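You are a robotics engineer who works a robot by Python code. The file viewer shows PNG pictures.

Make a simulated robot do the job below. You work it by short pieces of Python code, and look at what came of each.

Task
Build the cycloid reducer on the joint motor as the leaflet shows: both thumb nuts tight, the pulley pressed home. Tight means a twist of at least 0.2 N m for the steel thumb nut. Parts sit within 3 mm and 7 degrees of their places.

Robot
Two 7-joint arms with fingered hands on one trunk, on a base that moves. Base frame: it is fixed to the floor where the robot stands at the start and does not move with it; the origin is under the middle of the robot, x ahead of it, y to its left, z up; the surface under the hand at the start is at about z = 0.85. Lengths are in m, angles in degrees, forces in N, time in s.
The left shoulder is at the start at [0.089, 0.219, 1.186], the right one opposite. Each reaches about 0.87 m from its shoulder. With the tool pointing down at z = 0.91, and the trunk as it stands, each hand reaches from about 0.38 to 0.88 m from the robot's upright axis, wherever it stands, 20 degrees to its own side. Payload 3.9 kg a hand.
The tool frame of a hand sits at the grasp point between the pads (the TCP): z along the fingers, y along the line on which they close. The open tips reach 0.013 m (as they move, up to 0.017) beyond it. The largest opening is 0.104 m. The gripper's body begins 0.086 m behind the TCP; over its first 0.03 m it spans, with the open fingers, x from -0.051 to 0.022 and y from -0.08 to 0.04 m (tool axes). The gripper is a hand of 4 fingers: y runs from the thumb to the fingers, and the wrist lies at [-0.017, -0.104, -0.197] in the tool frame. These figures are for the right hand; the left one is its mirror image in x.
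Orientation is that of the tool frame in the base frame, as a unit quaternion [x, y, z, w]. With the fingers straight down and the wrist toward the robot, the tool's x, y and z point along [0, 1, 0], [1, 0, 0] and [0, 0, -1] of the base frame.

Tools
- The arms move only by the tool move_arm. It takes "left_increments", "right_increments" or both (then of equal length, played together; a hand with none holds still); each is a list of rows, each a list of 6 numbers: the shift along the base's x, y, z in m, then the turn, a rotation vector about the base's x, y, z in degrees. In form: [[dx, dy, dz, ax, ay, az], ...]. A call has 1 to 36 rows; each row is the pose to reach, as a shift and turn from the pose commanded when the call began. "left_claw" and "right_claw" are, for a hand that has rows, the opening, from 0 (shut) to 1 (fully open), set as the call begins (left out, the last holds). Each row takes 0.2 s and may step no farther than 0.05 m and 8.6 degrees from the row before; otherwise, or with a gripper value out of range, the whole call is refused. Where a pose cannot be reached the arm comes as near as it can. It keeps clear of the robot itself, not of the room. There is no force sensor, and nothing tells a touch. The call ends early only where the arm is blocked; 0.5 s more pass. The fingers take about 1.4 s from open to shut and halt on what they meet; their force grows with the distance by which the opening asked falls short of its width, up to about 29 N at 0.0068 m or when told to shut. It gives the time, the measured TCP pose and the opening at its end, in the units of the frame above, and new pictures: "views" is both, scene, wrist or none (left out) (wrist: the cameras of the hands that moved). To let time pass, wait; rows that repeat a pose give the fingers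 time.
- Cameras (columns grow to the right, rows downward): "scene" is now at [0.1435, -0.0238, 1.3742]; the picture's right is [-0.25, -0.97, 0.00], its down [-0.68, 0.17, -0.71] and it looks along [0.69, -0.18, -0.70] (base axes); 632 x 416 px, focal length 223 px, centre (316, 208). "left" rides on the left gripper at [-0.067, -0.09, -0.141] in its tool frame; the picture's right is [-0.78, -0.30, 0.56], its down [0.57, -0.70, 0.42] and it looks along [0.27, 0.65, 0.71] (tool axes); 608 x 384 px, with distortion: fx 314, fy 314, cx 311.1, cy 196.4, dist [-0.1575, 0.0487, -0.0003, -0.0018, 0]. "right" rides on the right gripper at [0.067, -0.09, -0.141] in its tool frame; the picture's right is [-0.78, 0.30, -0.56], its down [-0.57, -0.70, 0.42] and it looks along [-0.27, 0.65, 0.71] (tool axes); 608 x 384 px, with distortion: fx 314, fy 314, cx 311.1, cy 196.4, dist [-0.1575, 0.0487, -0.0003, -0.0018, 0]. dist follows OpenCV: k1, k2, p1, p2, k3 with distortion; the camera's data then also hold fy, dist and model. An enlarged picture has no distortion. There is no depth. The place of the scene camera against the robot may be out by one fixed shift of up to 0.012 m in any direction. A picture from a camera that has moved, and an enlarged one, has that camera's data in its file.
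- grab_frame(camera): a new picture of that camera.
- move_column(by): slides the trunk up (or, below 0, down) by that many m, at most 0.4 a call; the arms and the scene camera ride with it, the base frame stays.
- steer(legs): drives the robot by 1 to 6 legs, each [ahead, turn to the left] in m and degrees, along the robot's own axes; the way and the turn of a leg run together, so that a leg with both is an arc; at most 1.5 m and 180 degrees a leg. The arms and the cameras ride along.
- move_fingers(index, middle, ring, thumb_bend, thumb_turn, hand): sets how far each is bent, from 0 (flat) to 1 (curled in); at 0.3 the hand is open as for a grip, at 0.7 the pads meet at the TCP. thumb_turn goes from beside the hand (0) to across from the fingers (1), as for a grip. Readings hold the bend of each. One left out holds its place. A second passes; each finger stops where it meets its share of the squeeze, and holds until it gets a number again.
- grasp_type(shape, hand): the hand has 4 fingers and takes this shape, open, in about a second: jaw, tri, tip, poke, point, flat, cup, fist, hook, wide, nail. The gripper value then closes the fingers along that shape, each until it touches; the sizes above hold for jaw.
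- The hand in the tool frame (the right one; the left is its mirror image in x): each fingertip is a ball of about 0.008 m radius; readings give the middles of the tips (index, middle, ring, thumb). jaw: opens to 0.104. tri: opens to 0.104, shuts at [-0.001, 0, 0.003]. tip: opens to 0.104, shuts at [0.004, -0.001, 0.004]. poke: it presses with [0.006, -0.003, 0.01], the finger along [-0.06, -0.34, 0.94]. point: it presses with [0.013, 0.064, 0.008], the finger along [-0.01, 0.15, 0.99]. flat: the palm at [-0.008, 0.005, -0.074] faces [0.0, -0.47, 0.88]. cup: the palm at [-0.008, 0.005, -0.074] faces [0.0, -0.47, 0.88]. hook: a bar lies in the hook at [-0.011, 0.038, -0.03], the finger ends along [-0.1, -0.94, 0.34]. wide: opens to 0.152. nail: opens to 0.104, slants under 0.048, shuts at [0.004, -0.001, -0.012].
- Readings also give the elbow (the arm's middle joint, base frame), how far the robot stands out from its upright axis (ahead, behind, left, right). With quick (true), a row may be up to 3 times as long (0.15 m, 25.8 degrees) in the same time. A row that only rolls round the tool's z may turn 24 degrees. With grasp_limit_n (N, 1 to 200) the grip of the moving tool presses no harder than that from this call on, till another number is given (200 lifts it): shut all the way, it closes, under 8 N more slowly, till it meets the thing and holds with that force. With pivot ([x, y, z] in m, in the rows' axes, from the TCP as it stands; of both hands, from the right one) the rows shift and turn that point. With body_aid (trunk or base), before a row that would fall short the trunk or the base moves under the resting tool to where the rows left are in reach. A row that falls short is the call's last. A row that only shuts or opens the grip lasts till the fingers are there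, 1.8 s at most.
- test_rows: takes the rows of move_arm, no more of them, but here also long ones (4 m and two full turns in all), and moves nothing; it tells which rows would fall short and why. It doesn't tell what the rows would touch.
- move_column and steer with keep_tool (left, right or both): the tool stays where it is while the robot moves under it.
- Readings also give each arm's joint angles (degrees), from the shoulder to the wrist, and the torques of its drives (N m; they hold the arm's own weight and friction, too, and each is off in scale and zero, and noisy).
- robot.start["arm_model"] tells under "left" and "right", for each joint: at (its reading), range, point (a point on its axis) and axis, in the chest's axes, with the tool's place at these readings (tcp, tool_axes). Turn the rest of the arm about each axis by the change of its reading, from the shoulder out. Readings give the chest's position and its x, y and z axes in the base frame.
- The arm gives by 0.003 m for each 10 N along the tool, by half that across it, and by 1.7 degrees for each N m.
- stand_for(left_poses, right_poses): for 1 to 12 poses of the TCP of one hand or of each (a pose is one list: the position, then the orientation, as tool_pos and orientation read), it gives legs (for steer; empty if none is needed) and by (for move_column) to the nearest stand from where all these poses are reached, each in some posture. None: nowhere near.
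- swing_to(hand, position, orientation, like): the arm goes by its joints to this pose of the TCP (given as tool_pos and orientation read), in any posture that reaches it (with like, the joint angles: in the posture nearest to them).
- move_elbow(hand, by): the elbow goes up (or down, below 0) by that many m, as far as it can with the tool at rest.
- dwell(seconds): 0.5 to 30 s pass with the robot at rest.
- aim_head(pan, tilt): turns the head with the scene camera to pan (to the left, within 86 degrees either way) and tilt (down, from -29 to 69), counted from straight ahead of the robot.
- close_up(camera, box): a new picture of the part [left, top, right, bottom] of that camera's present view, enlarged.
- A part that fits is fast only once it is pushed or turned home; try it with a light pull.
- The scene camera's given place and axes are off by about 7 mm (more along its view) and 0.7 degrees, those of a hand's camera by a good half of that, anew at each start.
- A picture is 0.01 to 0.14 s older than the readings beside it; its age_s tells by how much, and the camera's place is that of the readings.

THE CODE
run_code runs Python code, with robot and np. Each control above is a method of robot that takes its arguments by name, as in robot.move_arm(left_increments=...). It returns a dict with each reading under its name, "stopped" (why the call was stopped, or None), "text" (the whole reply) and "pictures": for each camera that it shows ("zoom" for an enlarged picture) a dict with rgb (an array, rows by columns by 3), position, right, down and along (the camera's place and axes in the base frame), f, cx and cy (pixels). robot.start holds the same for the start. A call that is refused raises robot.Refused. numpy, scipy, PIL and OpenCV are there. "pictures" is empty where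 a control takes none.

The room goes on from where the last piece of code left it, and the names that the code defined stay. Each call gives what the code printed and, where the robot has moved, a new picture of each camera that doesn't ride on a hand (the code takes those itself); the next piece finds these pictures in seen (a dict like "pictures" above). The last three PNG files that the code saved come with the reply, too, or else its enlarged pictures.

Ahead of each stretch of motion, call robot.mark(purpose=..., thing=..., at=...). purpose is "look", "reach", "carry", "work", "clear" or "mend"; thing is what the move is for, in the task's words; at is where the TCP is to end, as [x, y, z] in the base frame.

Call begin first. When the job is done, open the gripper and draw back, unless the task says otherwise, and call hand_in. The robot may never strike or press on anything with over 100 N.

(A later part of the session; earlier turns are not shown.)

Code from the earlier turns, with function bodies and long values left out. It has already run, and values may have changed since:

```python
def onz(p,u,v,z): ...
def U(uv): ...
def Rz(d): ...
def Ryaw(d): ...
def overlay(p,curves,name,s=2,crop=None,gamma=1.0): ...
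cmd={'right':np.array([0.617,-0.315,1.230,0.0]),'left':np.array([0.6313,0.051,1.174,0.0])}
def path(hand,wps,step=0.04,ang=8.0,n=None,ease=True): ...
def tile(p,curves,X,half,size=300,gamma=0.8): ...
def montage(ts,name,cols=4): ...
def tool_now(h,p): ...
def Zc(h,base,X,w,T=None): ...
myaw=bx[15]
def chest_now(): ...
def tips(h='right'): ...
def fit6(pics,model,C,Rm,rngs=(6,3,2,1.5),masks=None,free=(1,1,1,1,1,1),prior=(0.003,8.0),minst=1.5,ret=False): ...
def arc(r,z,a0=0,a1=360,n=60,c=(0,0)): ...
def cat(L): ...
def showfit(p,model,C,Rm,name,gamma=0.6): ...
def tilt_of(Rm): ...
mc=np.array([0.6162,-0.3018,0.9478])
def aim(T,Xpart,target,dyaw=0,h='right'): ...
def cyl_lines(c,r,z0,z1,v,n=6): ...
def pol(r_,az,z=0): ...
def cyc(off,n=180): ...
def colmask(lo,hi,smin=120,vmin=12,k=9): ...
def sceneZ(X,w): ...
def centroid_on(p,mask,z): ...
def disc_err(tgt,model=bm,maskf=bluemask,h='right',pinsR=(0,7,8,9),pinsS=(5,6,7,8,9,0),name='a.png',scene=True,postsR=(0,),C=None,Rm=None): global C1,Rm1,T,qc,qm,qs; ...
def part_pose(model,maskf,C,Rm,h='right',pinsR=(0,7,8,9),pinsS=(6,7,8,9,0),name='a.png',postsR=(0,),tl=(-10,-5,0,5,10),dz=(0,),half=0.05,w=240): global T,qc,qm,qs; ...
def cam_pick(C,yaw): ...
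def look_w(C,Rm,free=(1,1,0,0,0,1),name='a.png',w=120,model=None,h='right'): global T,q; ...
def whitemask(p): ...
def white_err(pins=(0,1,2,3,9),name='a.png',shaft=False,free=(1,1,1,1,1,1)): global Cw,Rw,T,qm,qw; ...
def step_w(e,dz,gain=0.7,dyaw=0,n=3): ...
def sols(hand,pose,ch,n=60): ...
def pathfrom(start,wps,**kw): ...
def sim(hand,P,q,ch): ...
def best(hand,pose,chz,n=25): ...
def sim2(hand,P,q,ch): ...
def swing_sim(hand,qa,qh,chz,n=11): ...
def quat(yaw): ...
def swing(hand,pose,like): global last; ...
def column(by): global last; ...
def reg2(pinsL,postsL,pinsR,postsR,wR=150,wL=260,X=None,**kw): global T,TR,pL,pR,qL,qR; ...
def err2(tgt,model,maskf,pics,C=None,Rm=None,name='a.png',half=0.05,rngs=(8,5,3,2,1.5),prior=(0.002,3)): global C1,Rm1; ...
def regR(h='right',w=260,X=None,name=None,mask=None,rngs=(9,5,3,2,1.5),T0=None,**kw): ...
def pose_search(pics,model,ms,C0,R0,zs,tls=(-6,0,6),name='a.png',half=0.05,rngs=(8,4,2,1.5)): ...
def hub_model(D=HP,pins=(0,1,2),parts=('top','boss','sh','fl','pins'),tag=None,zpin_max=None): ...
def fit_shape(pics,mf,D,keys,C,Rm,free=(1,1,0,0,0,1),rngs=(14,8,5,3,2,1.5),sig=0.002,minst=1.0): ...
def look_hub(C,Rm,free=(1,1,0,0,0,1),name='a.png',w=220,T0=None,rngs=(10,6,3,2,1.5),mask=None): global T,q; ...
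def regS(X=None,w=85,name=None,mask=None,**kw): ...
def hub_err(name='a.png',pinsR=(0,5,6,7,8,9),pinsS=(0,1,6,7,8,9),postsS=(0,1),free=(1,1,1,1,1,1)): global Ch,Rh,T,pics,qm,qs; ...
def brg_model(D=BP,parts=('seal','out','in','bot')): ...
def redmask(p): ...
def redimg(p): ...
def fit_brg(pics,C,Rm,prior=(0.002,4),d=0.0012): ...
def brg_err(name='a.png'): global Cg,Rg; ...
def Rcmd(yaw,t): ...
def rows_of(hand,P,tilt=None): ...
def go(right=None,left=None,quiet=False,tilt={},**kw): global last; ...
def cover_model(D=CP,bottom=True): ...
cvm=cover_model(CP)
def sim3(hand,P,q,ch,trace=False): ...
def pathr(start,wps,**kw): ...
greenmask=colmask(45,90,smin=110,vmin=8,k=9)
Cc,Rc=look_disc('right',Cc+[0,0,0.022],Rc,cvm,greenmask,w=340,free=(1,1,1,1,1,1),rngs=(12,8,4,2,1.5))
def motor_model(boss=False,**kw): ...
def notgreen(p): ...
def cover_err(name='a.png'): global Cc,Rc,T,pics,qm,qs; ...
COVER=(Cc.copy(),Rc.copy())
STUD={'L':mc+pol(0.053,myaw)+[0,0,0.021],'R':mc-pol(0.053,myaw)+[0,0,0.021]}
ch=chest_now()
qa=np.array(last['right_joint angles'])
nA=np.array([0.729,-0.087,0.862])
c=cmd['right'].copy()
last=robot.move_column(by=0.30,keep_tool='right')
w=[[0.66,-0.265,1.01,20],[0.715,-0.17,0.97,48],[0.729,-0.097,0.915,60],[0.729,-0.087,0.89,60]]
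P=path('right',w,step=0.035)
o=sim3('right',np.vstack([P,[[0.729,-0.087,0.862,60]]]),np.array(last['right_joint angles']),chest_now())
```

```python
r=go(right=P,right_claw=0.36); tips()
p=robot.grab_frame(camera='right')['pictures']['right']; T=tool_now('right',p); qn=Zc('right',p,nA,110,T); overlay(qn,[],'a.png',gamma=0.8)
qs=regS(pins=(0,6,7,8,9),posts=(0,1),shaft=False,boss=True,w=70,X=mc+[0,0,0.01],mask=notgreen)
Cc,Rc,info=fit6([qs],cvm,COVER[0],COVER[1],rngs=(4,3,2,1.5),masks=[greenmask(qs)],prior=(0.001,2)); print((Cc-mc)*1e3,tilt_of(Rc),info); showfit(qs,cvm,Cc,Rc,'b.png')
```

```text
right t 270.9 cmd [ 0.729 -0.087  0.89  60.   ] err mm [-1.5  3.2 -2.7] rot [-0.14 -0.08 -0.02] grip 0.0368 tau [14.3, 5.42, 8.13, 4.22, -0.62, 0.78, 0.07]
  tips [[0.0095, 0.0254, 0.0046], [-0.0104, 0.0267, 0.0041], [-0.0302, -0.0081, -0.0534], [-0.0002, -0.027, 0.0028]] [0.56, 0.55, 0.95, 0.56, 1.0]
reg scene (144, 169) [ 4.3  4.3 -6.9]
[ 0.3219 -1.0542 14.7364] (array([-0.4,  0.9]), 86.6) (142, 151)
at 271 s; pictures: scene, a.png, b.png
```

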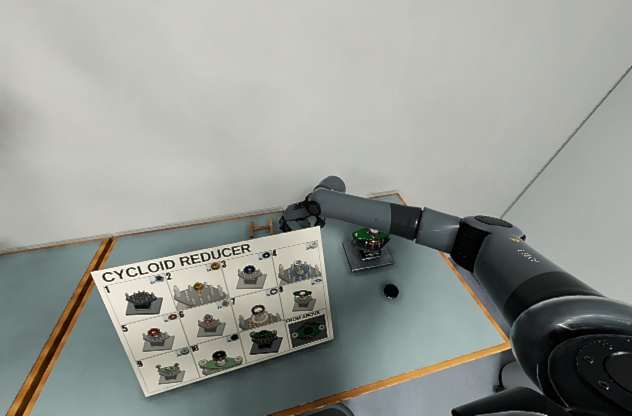

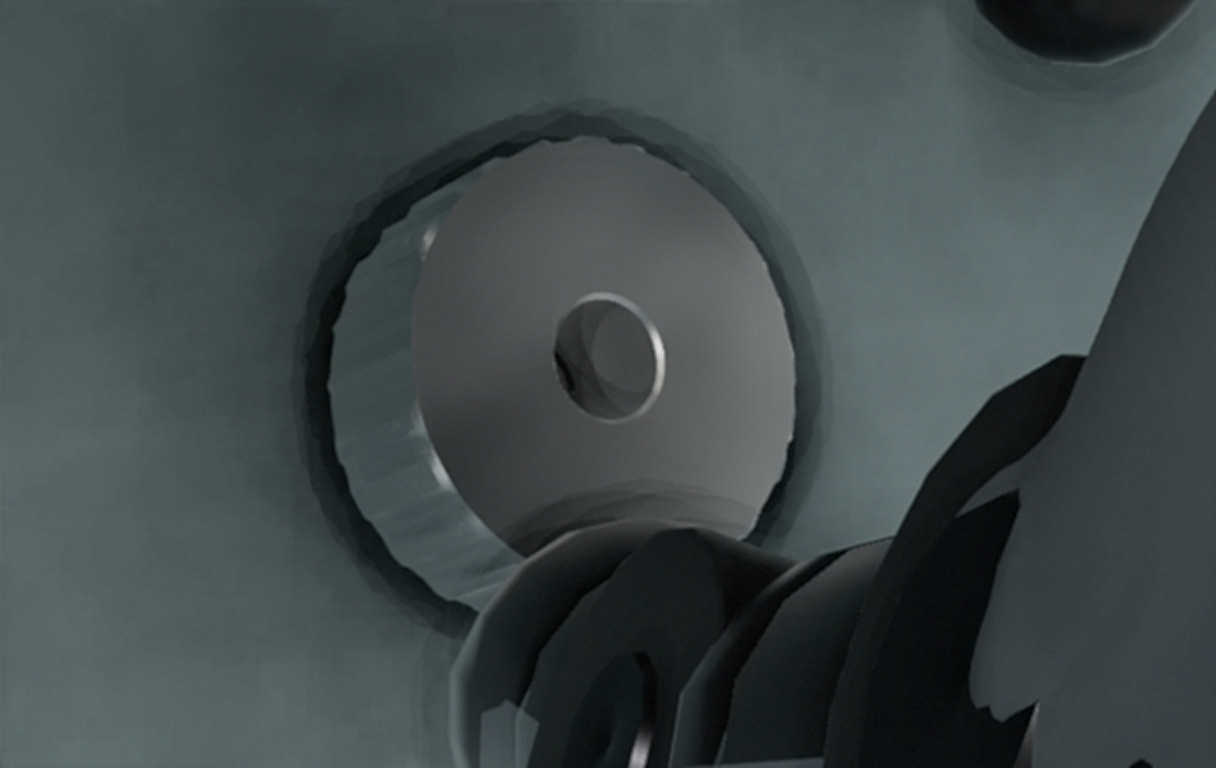

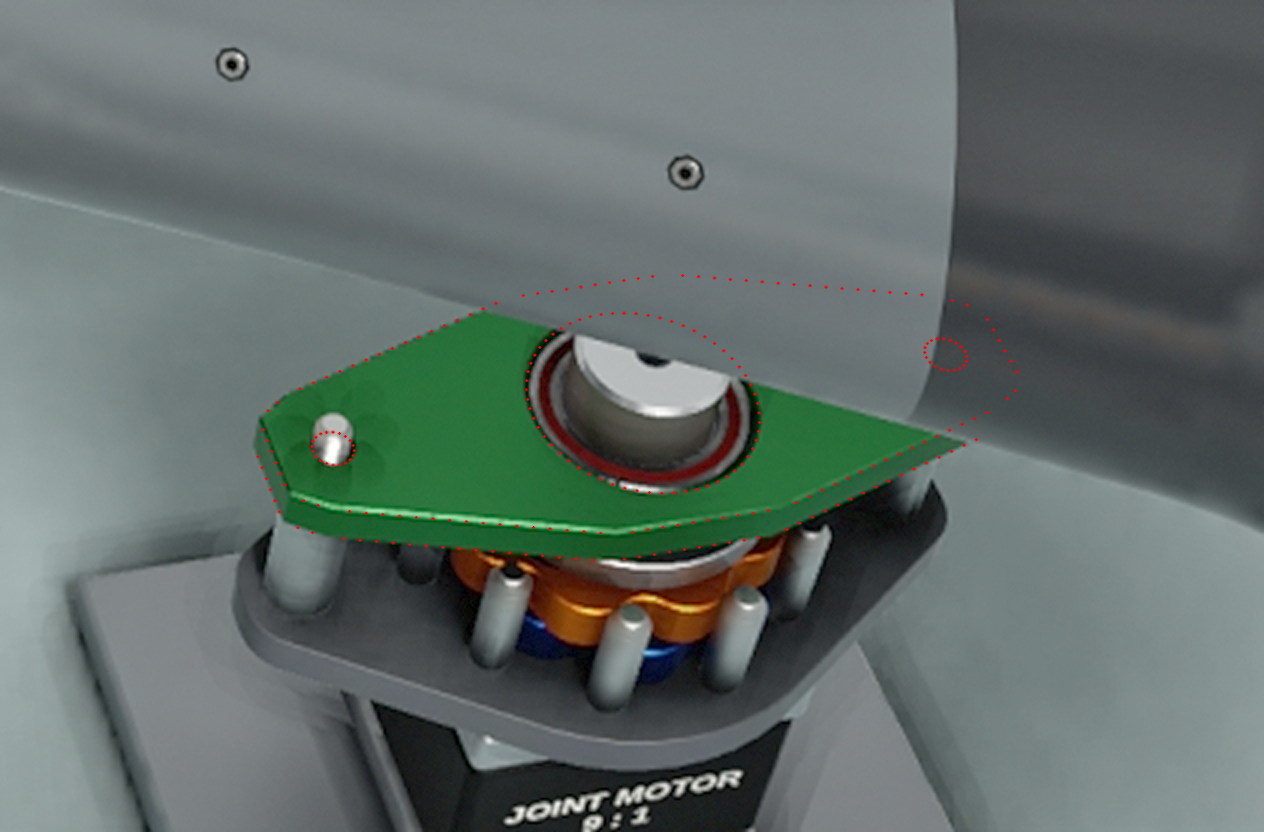

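```python
NP=dict(r=0.012,h=0.011,rh=0.0033)
def nut_model(D=NP):
    """origin: middle of the top face"""
    def m(v):
        az=np.degrees(np.arctan2(v[1],v[0]))
        return cat([arc(D['r']-0.0003,0,n=90),arc(D['r']-0.0001,-D['h']+0.0003,az-80,az+81,90),arc(D['rh'],-0.0001,n=36)]+cyl_lines((0,0),D['r']-0.0001,-D['h'],0,v,6))
    return m
for z in (0.859,0.860,0.861,0.862):
    X0=onz(qn,*U((608,358)),z)
    Cn,Rn,D_,info=fit_shape([qn],lambda D:nut_model(D),dict(NP,h=z-0.85),['r','h','rh'],X0,np.eye(3),free=(1,1,0,0,0,0),rngs=(12,8,5,3,2,1.5))
    print(z,Cn,{k:round(float(v)*1e3,2) for k,v in D_.items()},info,'in tool',T[1].T@(Cn-T[0]))
showfit(qn,nut_model(D_),Cn,Rn,'a.png'); print(T[0])
```

```text
0.859 [ 0.7306 -0.0854  0.859 ] {'r': 13.33, 'h': 7.16, 'rh': 3.49} (81, 99) in tool [-0.0031  0.      0.0287]
0.86 [ 0.7299 -0.0856  0.86  ] {'r': 13.25, 'h': 10.24, 'rh': 3.49} (93, 120) in tool [-0.0027 -0.0005  0.0277]
0.861 [ 0.7293 -0.0858  0.861 ] {'r': 13.18, 'h': 10.18, 'rh': 3.45} (92, 121) in tool [-0.0023 -0.001   0.0267]
0.862 [ 0.7287 -0.0861  0.862 ] {'r': 13.1, 'h': 10.12, 'rh': 3.42} (93, 122) in tool [-0.0019 -0.0015  0.0257]
[ 0.7278 -0.0838  0.8877]
at 271 s; pictures: a.png
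```

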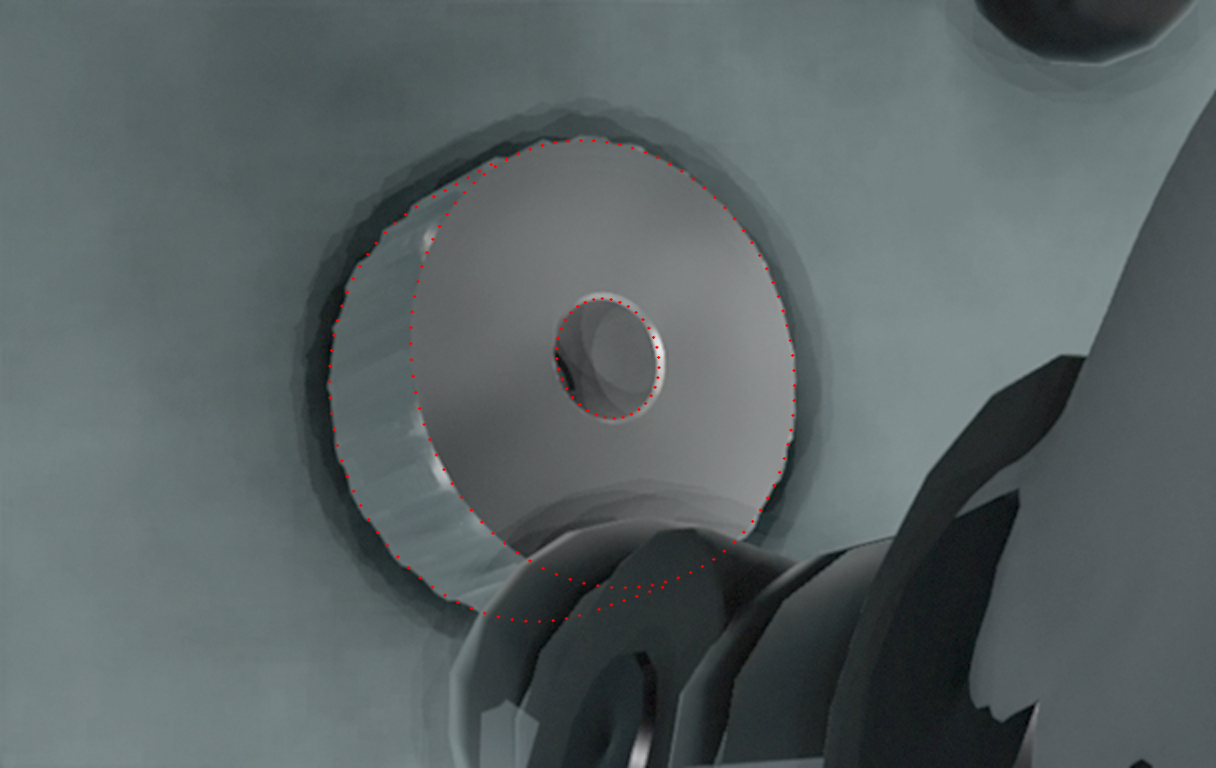

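```python
NP=dict(r=0.0131,h=0.010,rh=0.00345); nm=nut_model(NP)
Cn=np.array([0.7296,-0.0857,0.8603]); Rn=np.eye(3)
g=aim(T,T[0]+T[1]@np.array([-0.0007,-0.0012,0.0022]),Cn); c=cmd['right'].copy(); d=g-c; print(d)
d[:2]*=0.55; d[2]=0.8632-c[2]
r=go(right=[c+d*[0.6,0.6,0.3,0],c+d*[1,1,0.65,0],c+d*[1,1,0.9,0],c+d]); tips()
Cn,Rn=look_w(Cn,Rn,free=(1,1,1,0,0,0),w=150,model=nm)
```

```text
[ 0.0018 -0.0005 -0.0252  0.    ]
right t 272.1 cmd [ 0.73   -0.0873  0.8632 60.    ] err mm [-1.8  3.9  0.1] rot [-0.06 -0.22 -0.02] grip 0.0369 tau [13.49, 5.16, 6.95, 3.74, -0.43, 0.32, 0.06]
  tips [[0.0095, 0.0254, 0.0046], [-0.0104, 0.0267, 0.0041], [-0.0302, -0.0081, -0.0534], [-0.0002, -0.027, 0.0028]] [0.56, 0.55, 0.95, 0.56, 1.0]
tool [ 0.729  -0.0833  0.8632] part [ 0.7286 -0.0863  0.8625] (array([0., 0.]), 0.0) (99, 118) in tool [-0.0012 -0.0028  0.0006]
at 272 s; pictures: scene, a.png
```

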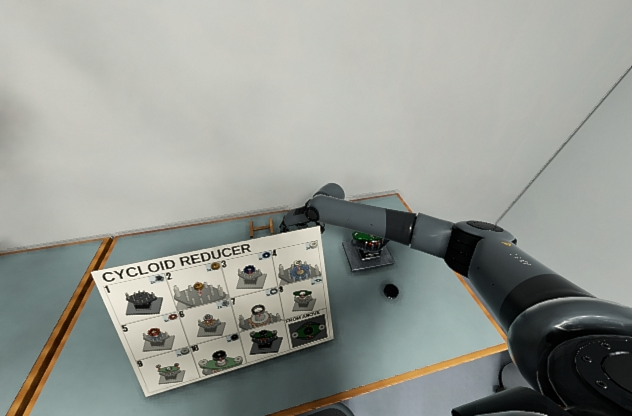

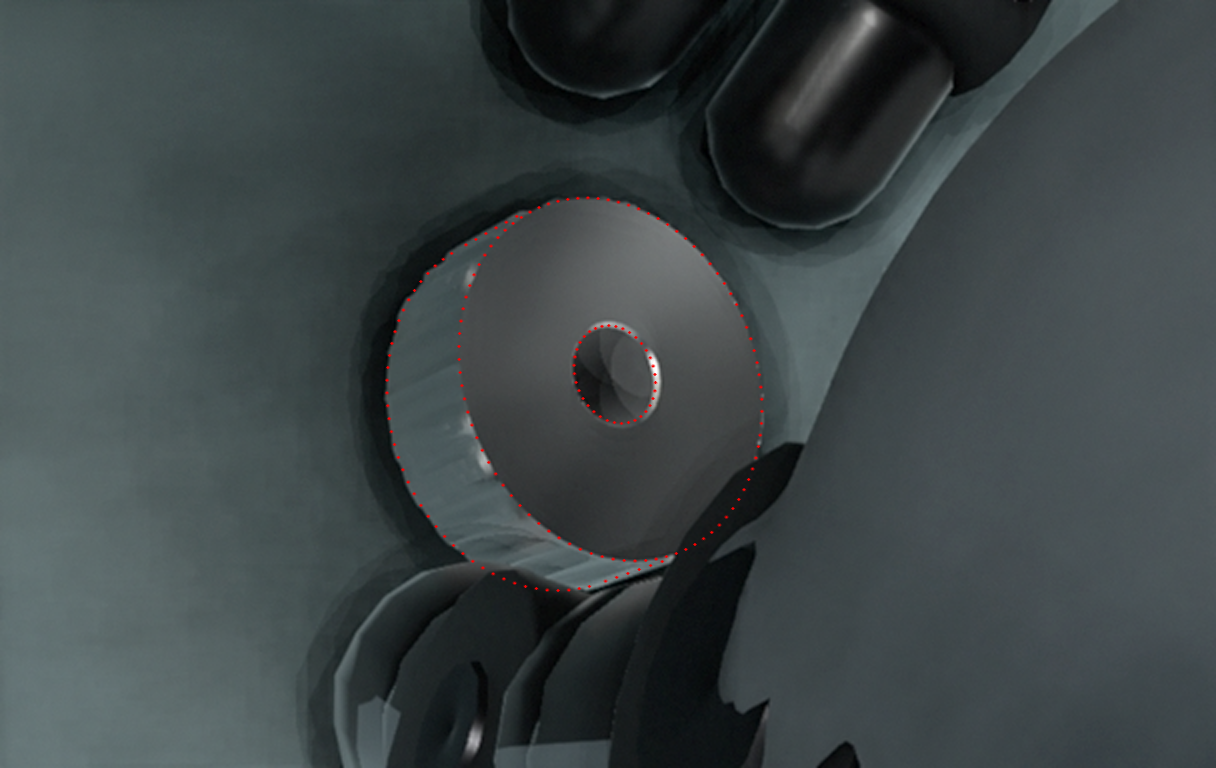

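```python
NP=dict(r=0.01325,h=0.0102,rh=0.0035); nm=nut_model(NP)
r=go(right=[cmd['right'].copy()],right_claw=0.0,grasp_limit_n=3); tips()
Cn,Rn=look_w(Cn+[0.001,0.0003,-0.002],Rn,free=(1,1,1,1,1,0),w=150,model=nm,name='b.png')
it0=T[1].T@(Cn-T[0])
robot.mark(purpose='carry',thing='thumb nut',at=list(STUD['L']+[0,0,0.012]))
c=cmd['right'].copy()
r=go(right=[c+[0,0,z,0] for z in (0.003,0.009,0.017,0.025)]); tips()
Cn,Rn=look_w(Cn+[0,0,0.023],Rn,free=(1,1,1,1,1,0),w=150,model=nm)
```

```text
right t 272.8 cmd [ 0.73   -0.0873  0.8632 60.    ] err mm [-0.   3.1  0.3] rot [-0.03 -0.11 -0.02] grip 0.0228 tau [13.46, 4.7, 6.66, 2.99, -0.4, 0.3, -0.09]
  tips [[0.0083, 0.0188, 0.0032], [-0.0105, 0.0183, 0.0033], [-0.0302, -0.0081, -0.0534], [-0.0003, -0.0213, 0.0023]] [0.61, 0.62, 0.95, 0.59, 1.0]
tool [ 0.7295 -0.0845  0.8634] part [ 0.7317 -0.0843  0.8613] (array([ 0.3, -0. ]), -0.0) (101, 112) in tool [-0.0018  0.0012  0.0021]
right t 274.1 cmd [ 0.73   -0.0873  0.8882 60.    ] err mm [-0.7  3.2 -1.4] rot [-0.17 -0.19 -0.02] grip 0.0185 tau [15.15, 4.75, 8.43, 3.63, -0.44, 0.67, -0.02]
  tips [[0.0083, 0.0162, 0.0029], [-0.0105, 0.0151, 0.004], [-0.0301, -0.0065, -0.0588], [-0.0003, -0.0211, 0.0035]] [0.63, 0.65, 0.98, 0.6, 1.0]
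tool [ 0.7291 -0.084   0.8871] part [ 0.7317 -0.084   0.8843] (array([-0.3,  0.3]), -0.0) (96, 117) in tool [-0.0023  0.0013  0.0028]
at 274 s; pictures: scene, b.png, a.png
```

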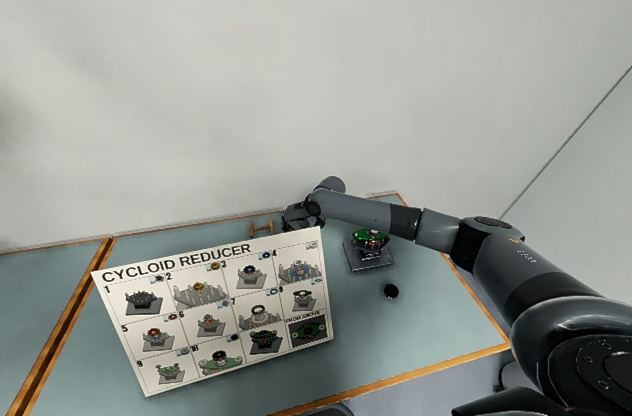

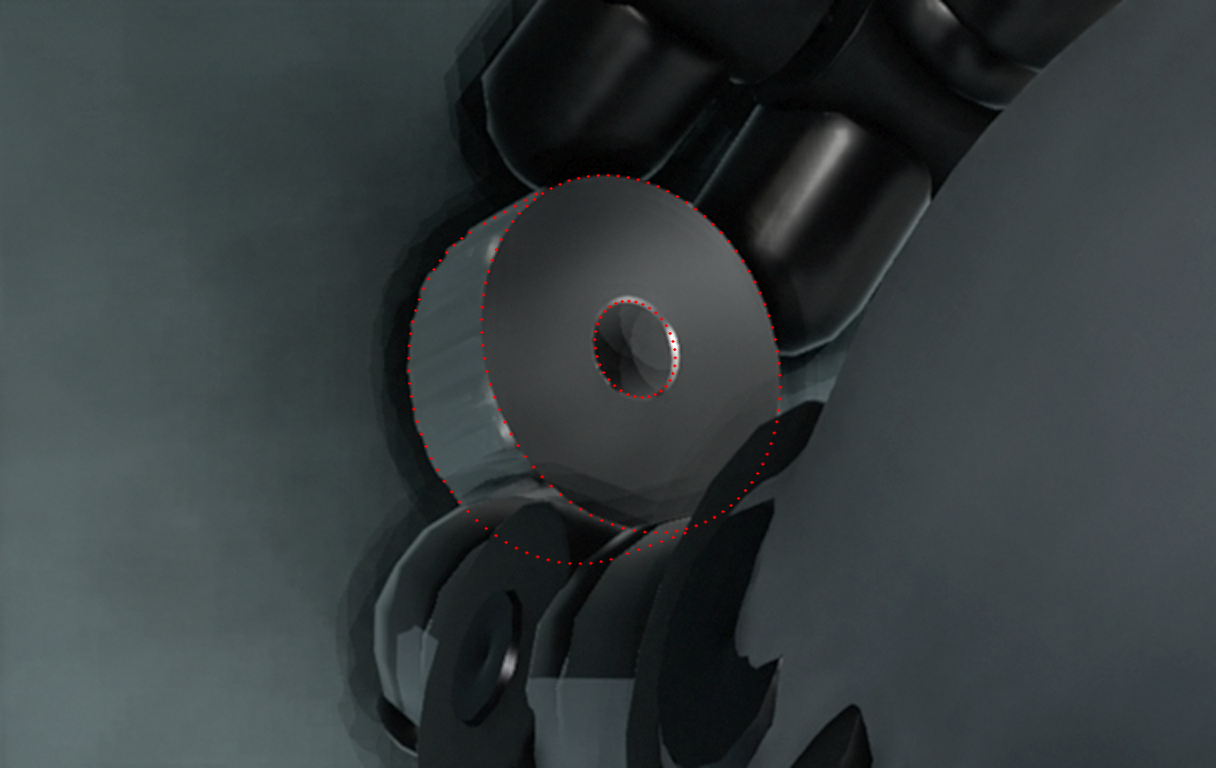

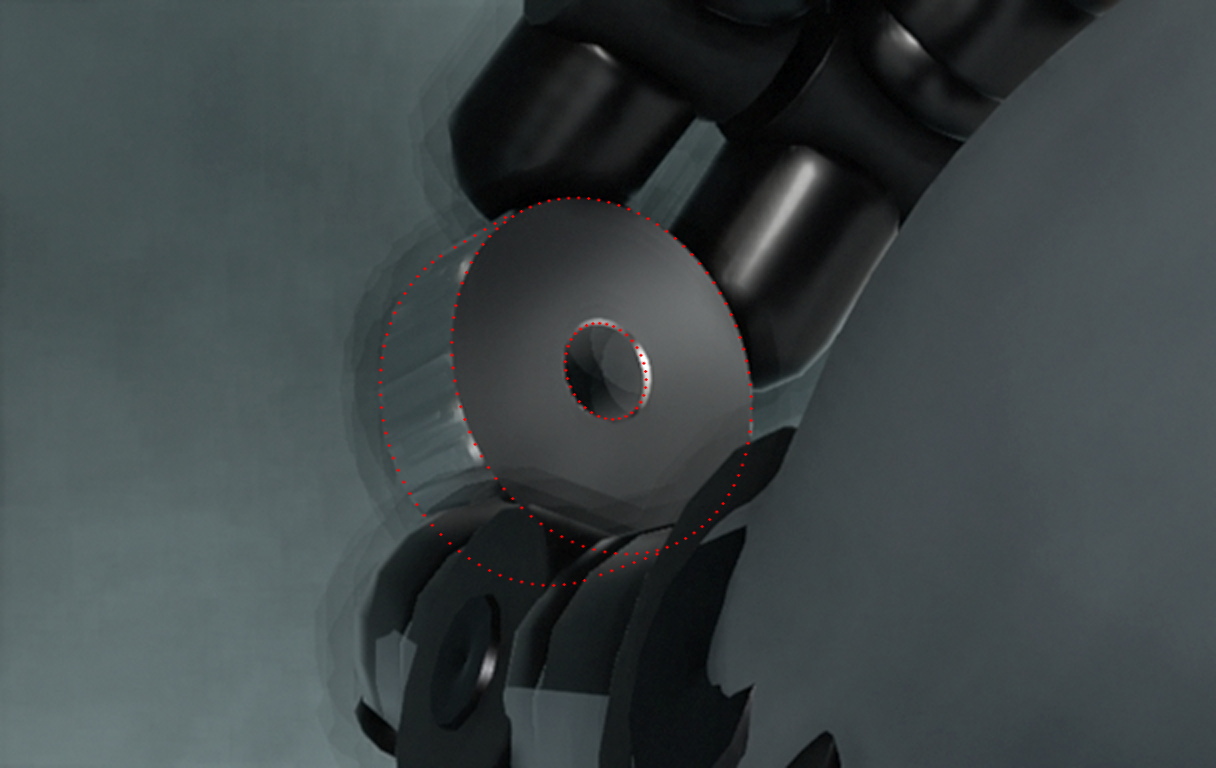

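```python
NP=dict(r=0.0131,h=0.0101,rh=0.00345); nm=nut_model(NP)
Cn,Rn=look_w(Cn,Rn,free=(1,1,1,1,1,0),w=150,model=nm,name='b.png')
HELD=(T[1].T@(Cn-T[0]),T[1].T@Rn)
S_=STUD['L']; yaw=60
g=np.r_[S_+[0,0,0.012+0.007]-Ryaw(yaw)@HELD[0],yaw]; print(g)
P=path('right',[[0.722,-0.105,0.945,60],[0.675,-0.18,1.0,60],[g[0]+0.004,g[1]+0.005,1.005,60],g],step=0.032); o=sim3('right',P,np.array(last['right_joint angles']),chest_now()); print(np.round(o[0]),o[1:])
r=go(right=P); tips()
p=robot.grab_frame(camera='right')['pictures']['right']; T=tool_now('right',p); q=Zc('right',p,S_+[0,-0.015,0],260,T); overlay(q,[],'a.png',gamma=0.7)
s=sceneZ(S_+[0,-0.02,0],70); overlay(s,[],'c.png',gamma=0.7)
```

```text
tool [ 0.7291 -0.084   0.8871] part [ 0.7302 -0.0846  0.8863] (array([ 0.4, -0.2]), -0.0) (90, 111) in tool [-0.0013  0.0001  0.0008]
[ 0.6177 -0.2483  0.9886 60.    ]
[ 32.  84. -43. 119.  96. -46. -25.] ({'fore': 0.089, 'wrist': 0.096, 'upper': 0.308, 'hand': 0.148, 'cam': 0.074, 'low': 1.151, 'motor': 0.154, 'elb_motor': 0.189, 'up_motor': 0.275, 'elb_leaf': 0.213}, 24, 46)
right t 276.6 cmd [ 0.6177 -0.2483  0.9886 60.    ] err mm [-2.2  2.8 -2.3] rot [-0.06 -0.22 -0.02] grip 0.0185 tau [10.56, 9.07, 8.62, 1.34, -0.56, 0.58, 0.08]
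  tips [[0.0083, 0.0162, 0.0029], [-0.0105, 0.0151, 0.004], [-0.0301, -0.0065, -0.0588], [-0.0003, -0.0211, 0.0035]] [0.64, 0.65, 0.98, 0.6, 1.0]
at 277 s; pictures: scene, b.png, a.png, c.png
```

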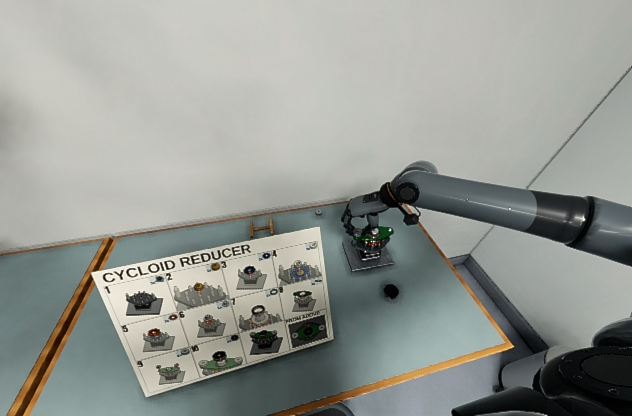

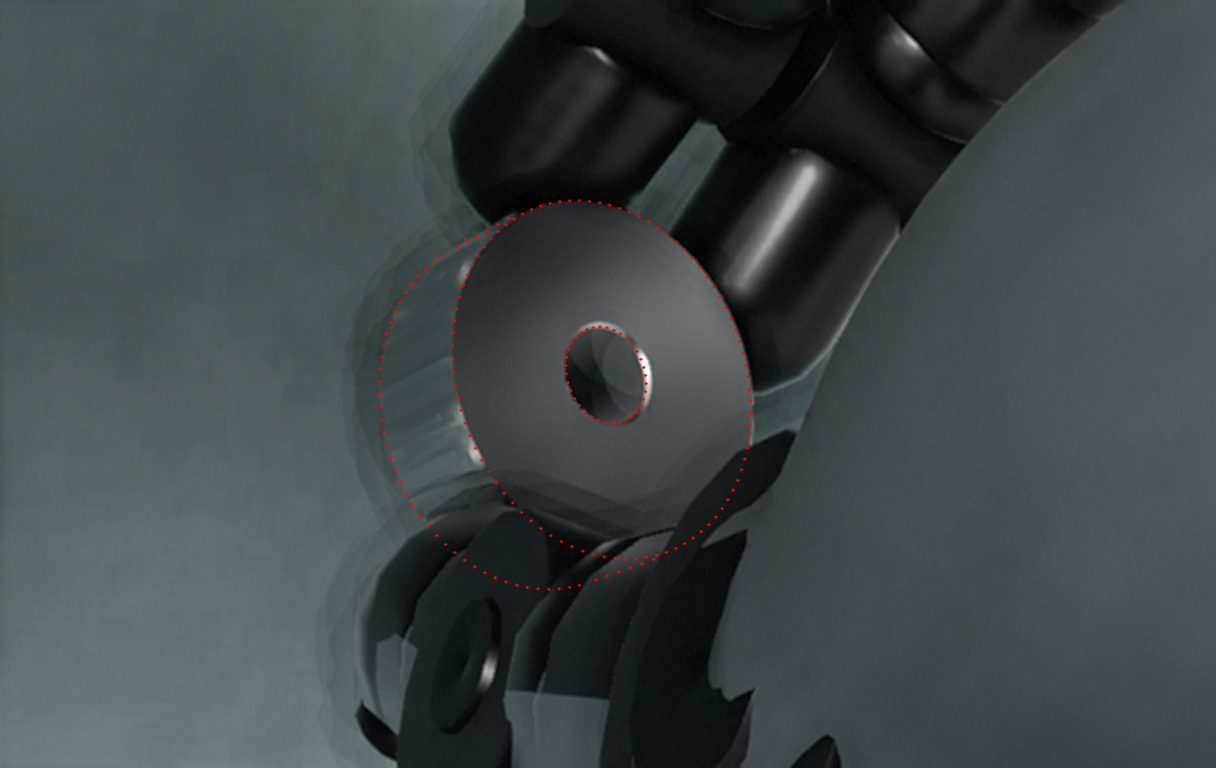

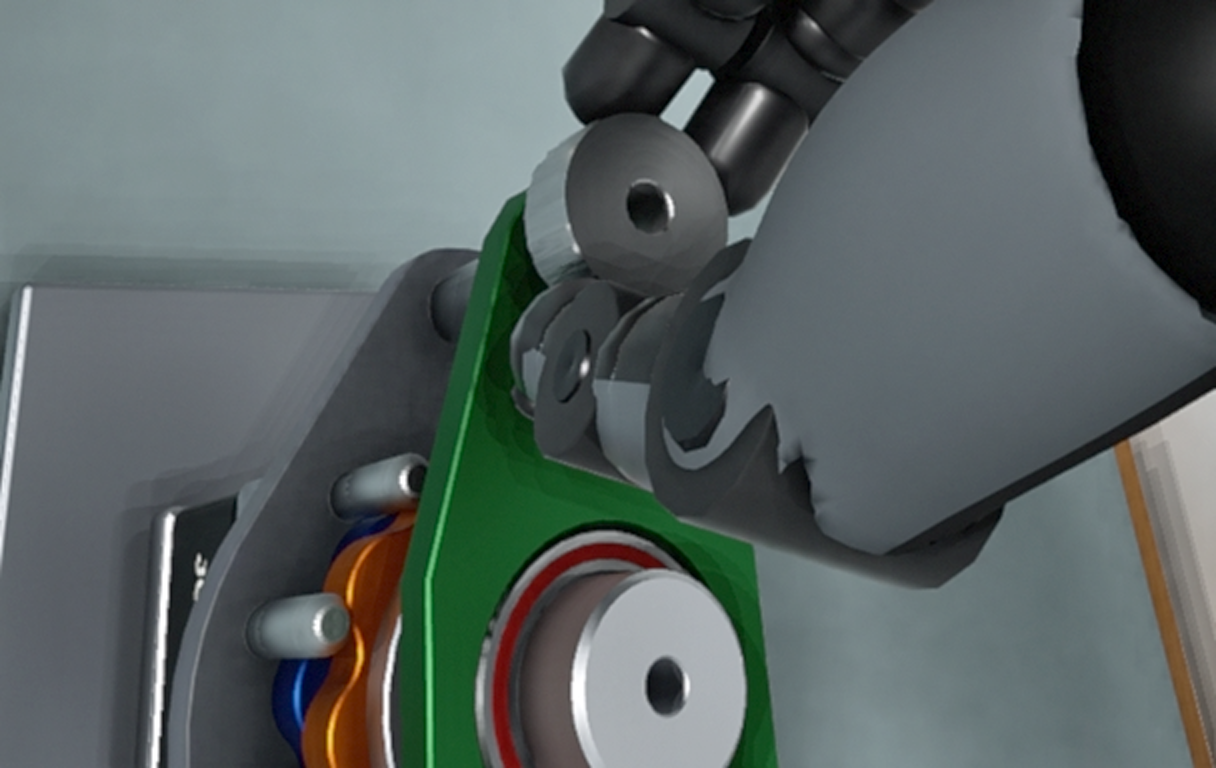

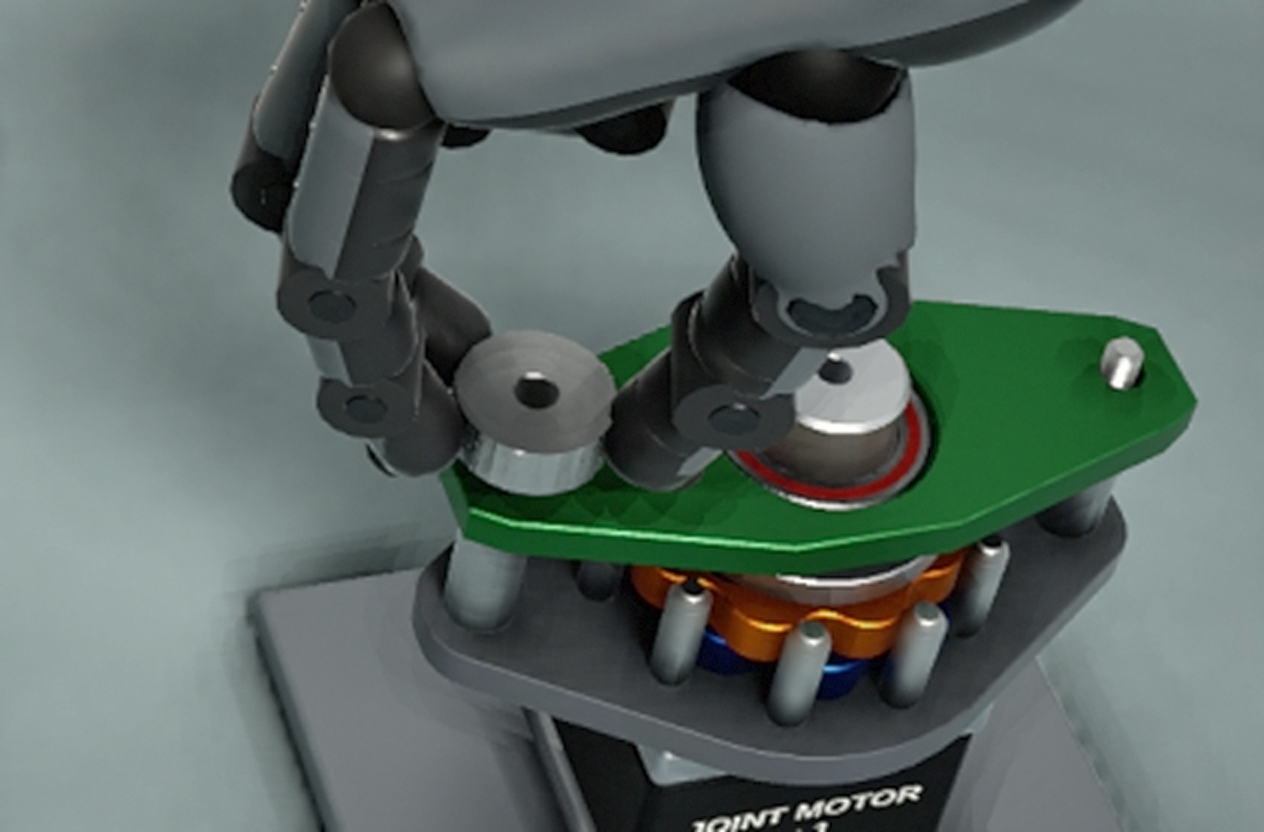

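```python
T,qm,Rx=regR('right',pins=(7,8,9),posts=[0],studs=False,shaft=False,boss=True,w=330,X=S_+[0,-0.03,-0.005],mask=notgreen)
qs=regS(pins=(6,7,8,9),posts=(0,1),studs=False,shaft=False,boss=True,w=70,X=S_+[0,-0.035,0],mask=notgreen); pics=[qm,qs]
Cc,Rc,info=fit6(pics,cvm,COVER[0],COVER[1],rngs=(5,3,2,1.5),masks=[greenmask(p) for p in pics],prior=(0.001,2)); print('cover',(Cc-mc)*1e3,tilt_of(Rc),info)
qn=Zc('right',Rx,T[0]+T[1]@HELD[0],150,T)
Cn,Rn,D_,info=fit_shape([qn,qs],lambda D:nut_model(D),NP,['r','h','rh'],T[0]+T[1]@HELD[0],T[1]@HELD[1],free=(1,1,1,1,1,0),rngs=(6,4,3,2,1.5),sig=0.0005)
print('nut top - stud top',(Cn-S_)*1e3,tilt_of(Rn),{k:round(float(v)*1e3,2) for k,v in D_.items()},info,'in tool',T[1].T@(Cn-T[0]))
mm=motor_model(shaft=False,boss=True); nm_=nut_model(D_)
montage([tile(p,[Cn+nm_(Rn.T@(p['position']-Cn))[0]@Rn.T,(Cc+cvm(Rc.T@(p['position']-Cc))[0]@Rc.T,2),(mc+mm(Rz(-myaw)@(p['position']-mc))[0]@Rz(myaw).T,1)],S_+[0,-0.03,-0.005],0.06,760,0.6) for i,p in enumerate(pics)],'a.png',2)
```

```text
reg right (96, 103) tool [ 0.6147 -0.2466  0.9853] vs read [-0.4 -0.7 -1.3] vs cmd [-2.9  1.7 -3.3] rot [-0.71 -0.23 -0.13]
reg scene (140, 164) [ 4.   3.7 -6. ]
cover [-0.2901 -0.4828 15.3719] (array([-0.1, -0.2]), 87.2) (202, 223)
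nut top - stud top [-4.5155  1.015  18.0973] (array([0.1, 1. ]), -0.1) {'r': 12.89, 'h': 10.15, 'rh': 3.39} (242, 287) in tool [-0.0003 -0.0013 -0.0016]
at 277 s; pictures: a.png
```

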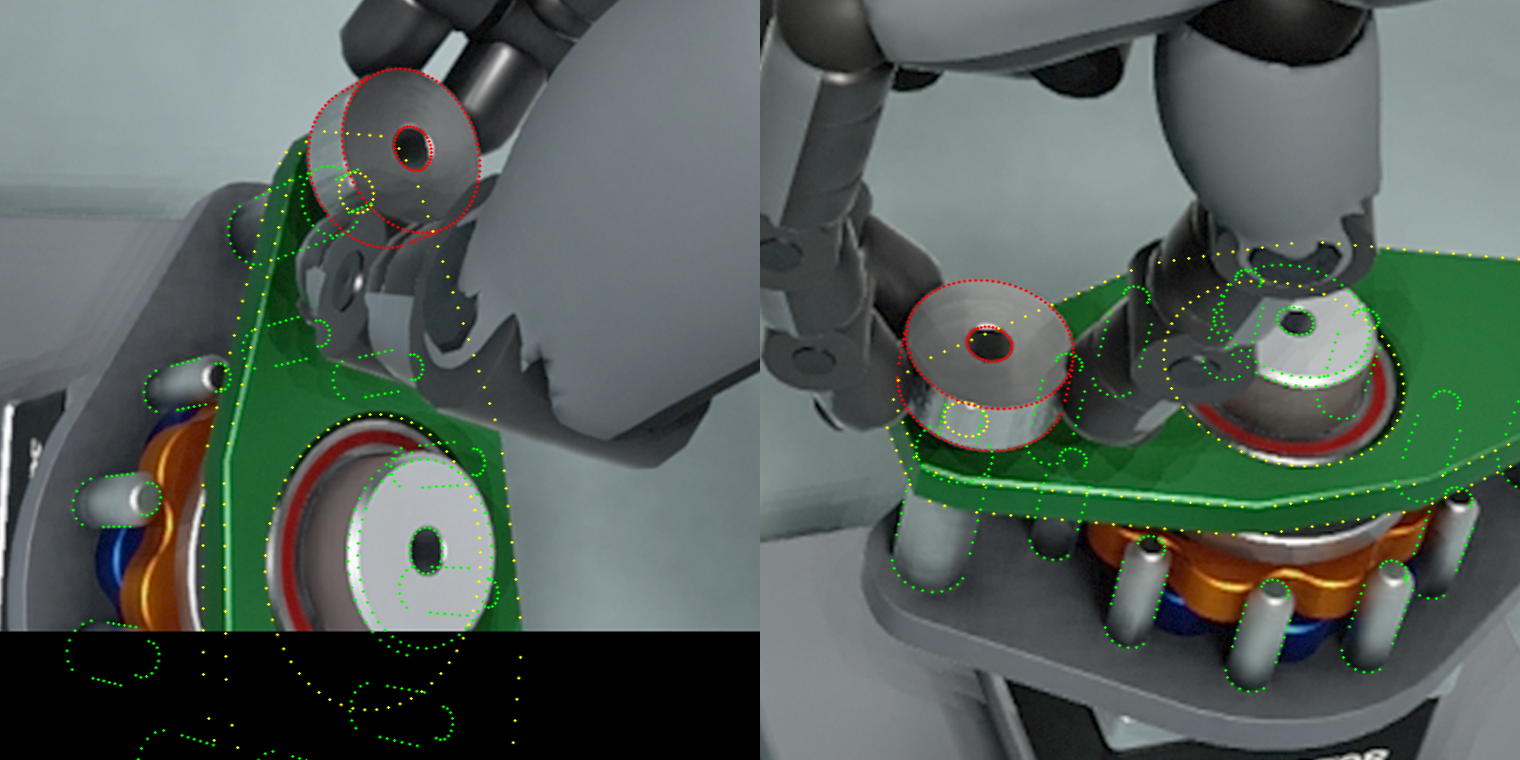

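```python
COVER=(Cc.copy(),Rc.copy()); NP=dict(r=0.0129,h=0.0101,rh=0.0034); nm=nut_model(NP); HELD=(T[1].T@(Cn-T[0]),T[1].T@Rn)
for k in STUD: STUD[k]=STUD[k]+[-0.00015,-0.0002,0]
S_=STUD['L']
_mm2=motor_model
def motor_model(cover=False,**kw):
    m0=_mm2(**kw)
    if not cover: return m0
    o=Rz(-myaw)@(COVER[0]-mc)
    def m(v):
        P,Tn=cvm(v-o); keep=np.abs(np.hypot(np.abs(P[:,0])-0.053,P[:,1]))>0.005
        return cat([m0(v),(P[keep]+o,Tn[keep])])
    return m
def nut_err(S_,pinsR=(7,8,9),postsR=(0,),name='a.png',C=None,scene=True,XR=None,wR=330,free=(1,1,1,1,1,0)):
    global T,qm,qs,qn,Cn,Rn,Rx
    T,qm,Rx=regR('right',pins=pinsR,posts=list(postsR),studs=False,shaft=False,boss=True,cover=True,w=wR,X=0.45*S_+0.55*mc+[0,0,0.008] if XR is None else XR)
    C=T[0]+T[1]@HELD[0] if C is None else C; qn=Zc('right',Rx,C,150,T); pics=[qn]
    if scene: qs=regS(pins=(6,7,8,9),posts=(0,1),studs=False,shaft=False,boss=True,cover=True,w=70,X=0.35*S_+0.65*mc+[0,0,0.015]); pics.append(qs)
    out=[fit6(pics,nm,C+[0,0,z],T[1]@HELD[1] if free[3] else np.eye(3),rngs=(8,5,3,2,1.5),free=free,prior=(0.002,3),minst=1.0) for z in (-0.0015,0,0.0015)]
    Cn,Rn,info=max(out,key=lambda o:o[2][0])
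    print('nut top - stud top',np.round((Cn-S_)*1e3,2),'collar bottom',np.round((Cn+Rn@[0,0,-0.014]-S_)*1e3,2),tilt_of(Rn)[0],info,'in tool',T[1].T@(Cn-T[0]))
    mm=motor_model(shaft=False,boss=True,cover=True,studs=False,pins=(6,7,8,9))
    montage([tile(p,[Cn+nm(Rn.T@(p['position']-Cn))[0]@Rn.T,(mc+mm(Rz(-myaw)@(p['position']-mc))[0]@Rz(myaw).T,1)],0.7*S_+0.3*mc+[0,0,0.008],0.045,640,0.6) for p in ([qm,qs] if scene else [qm])],name,len(pics))
    return Cn+Rn@[0,0,-0.014]-S_
c=cmd['right'].copy(); d=np.array([0.0027,-0.0007,-0.0018,0])
r=go(right=[c+d*0.6,c+d])
e=nut_err(S_)
```

```text
right t 277.3 cmd [ 0.6204 -0.249   0.9868 60.    ] err mm [-1.3  1.7 -1. ] rot [-0.03 -0.11 -0.13] grip 0.0185 tau [9.9, 9.55, 8.68, 1.83, -0.51, 0.73, 0.08]
reg right (159, 186) tool [ 0.6186 -0.2474  0.984 ] vs read [-0.  -0.8 -1.4] vs cmd [-1.7  1.6 -2.8] rot [-0.63 -0.14 -0.11]
reg scene (299, 343) [ 4.3  7.1 -7.5]
nut top - stud top [-0.14  0.56 16.32] collar bottom [-0.15  0.36  2.32] [0.  0.8] (236, 280) in tool [-0.0005 -0.001  -0.0011]
at 277 s; pictures: scene, a.png
```

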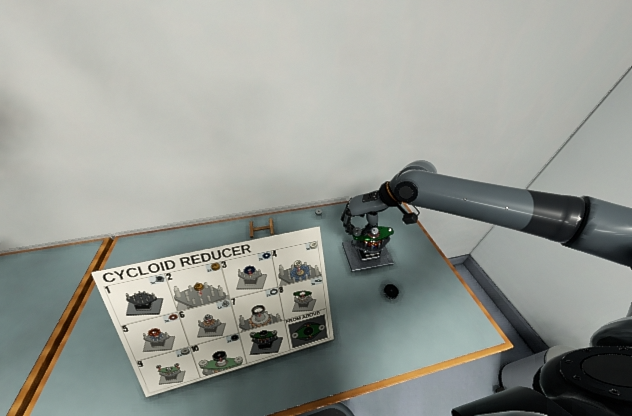

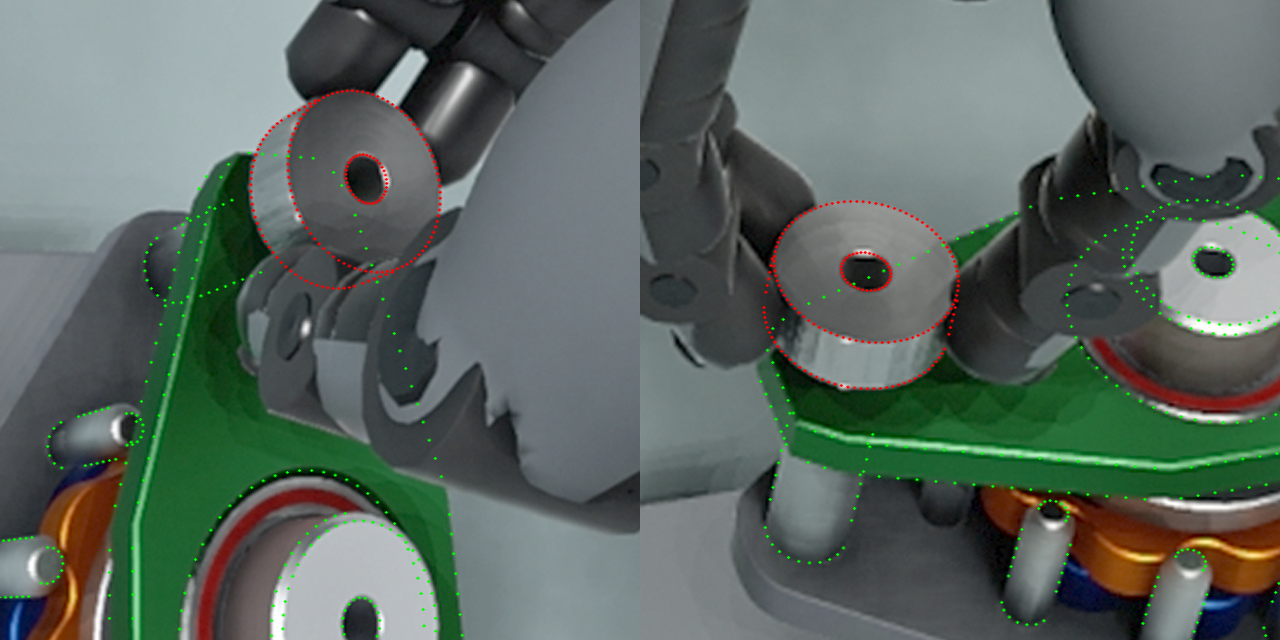

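```python
HELD=(T[1].T@(Cn-T[0]),T[1].T@Rn)
c=cmd['right'].copy()
r=go(right=[c+[0,-0.0001,-z,0] for z in (0.0015,0.003,0.0045)]); tips()
e=nut_err(S_)
```

```text
right t 278.3 cmd [ 0.6204 -0.2491  0.9823 60.    ] err mm [-2.   1.9 -1.9] rot [-0.03 -0.11 -0.13] grip 0.0185 tau [10.14, 8.78, 8.23, 1.49, -0.49, 0.51, -0.01]
  tips [[0.0083, 0.0162, 0.0029], [-0.0105, 0.0151, 0.004], [-0.0301, -0.0065, -0.0588], [-0.0003, -0.0211, 0.0035]] [0.64, 0.65, 0.98, 0.6, 1.0]
reg right (169, 194) tool [ 0.6191 -0.2474  0.9804] vs read [ 1.3  0.  -0.8] vs cmd [-1.2  1.7 -1.9] rot [-0.66 -0.12 -0.11]
reg scene (291, 341) [ 3.2  5.  -6.1]
nut top - stud top [ 0.2   0.44 13.06] collar bottom [ 0.16  0.34 -0.94] [0.2 0.4] (247, 279) in tool [-0.0004 -0.0012 -0.0015]
at 278 s; pictures: scene, a.png
```

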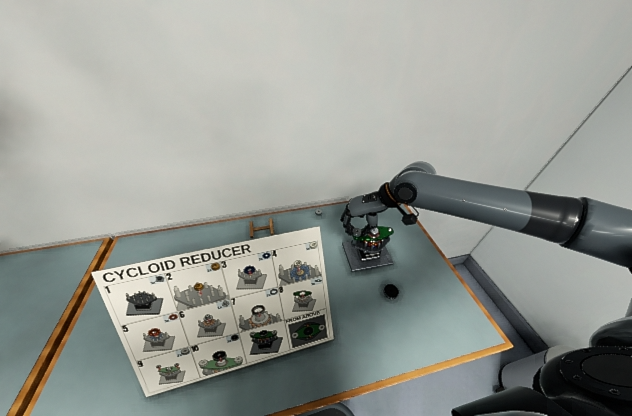

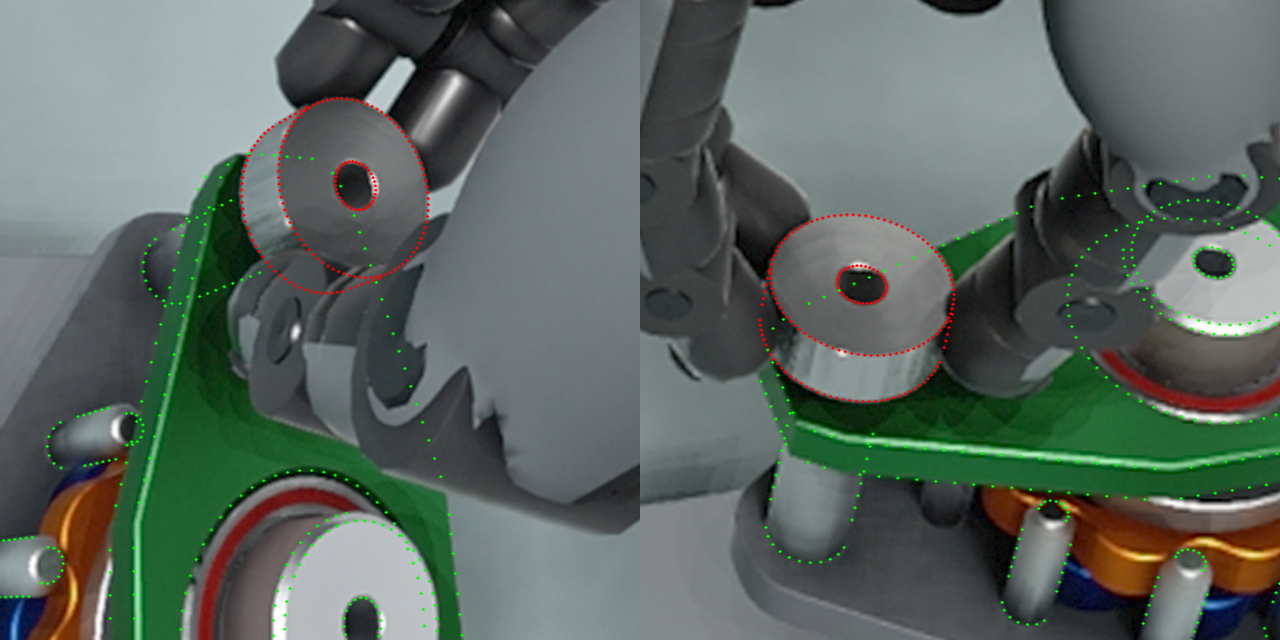

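```python
c=cmd['right'].copy()
r=go(right=[c+[0,-0.0001,-z,0] for z in (0.001,0.002)]); tips()
e=nut_err(S_)
```

```text
right t 279.0 cmd [ 0.6204 -0.2492  0.9803 60.    ] err mm [-1.3  2.2 -0.4] rot [-0.06 -0.22 -0.13] grip 0.0187 tau [9.28, 8.53, 7.96, 1.05, -0.59, 0.64, -0.01]
  tips [[0.0083, 0.0162, 0.0029], [-0.0105, 0.0151, 0.004], [-0.0301, -0.0065, -0.0588], [-0.0003, -0.0211, 0.0035]] [0.64, 0.65, 0.98, 0.6, 1.0]
reg right (163, 190) tool [ 0.6194 -0.2473  0.9798] vs read [ 0.6 -0.5 -0.7] vs cmd [-1.   1.9 -0.5] rot [-0.66 -0.25 -0.16]
reg scene (305, 342) [ 3.8  6.2 -7.2]
nut top - stud top [ 0.11  0.46 13.26] collar bottom [ 0.11  0.44 -0.74] [0.  0.1] (248, 281) in tool [-0.0002 -0.0014 -0.0023]
at 279 s; pictures: scene, a.png
```

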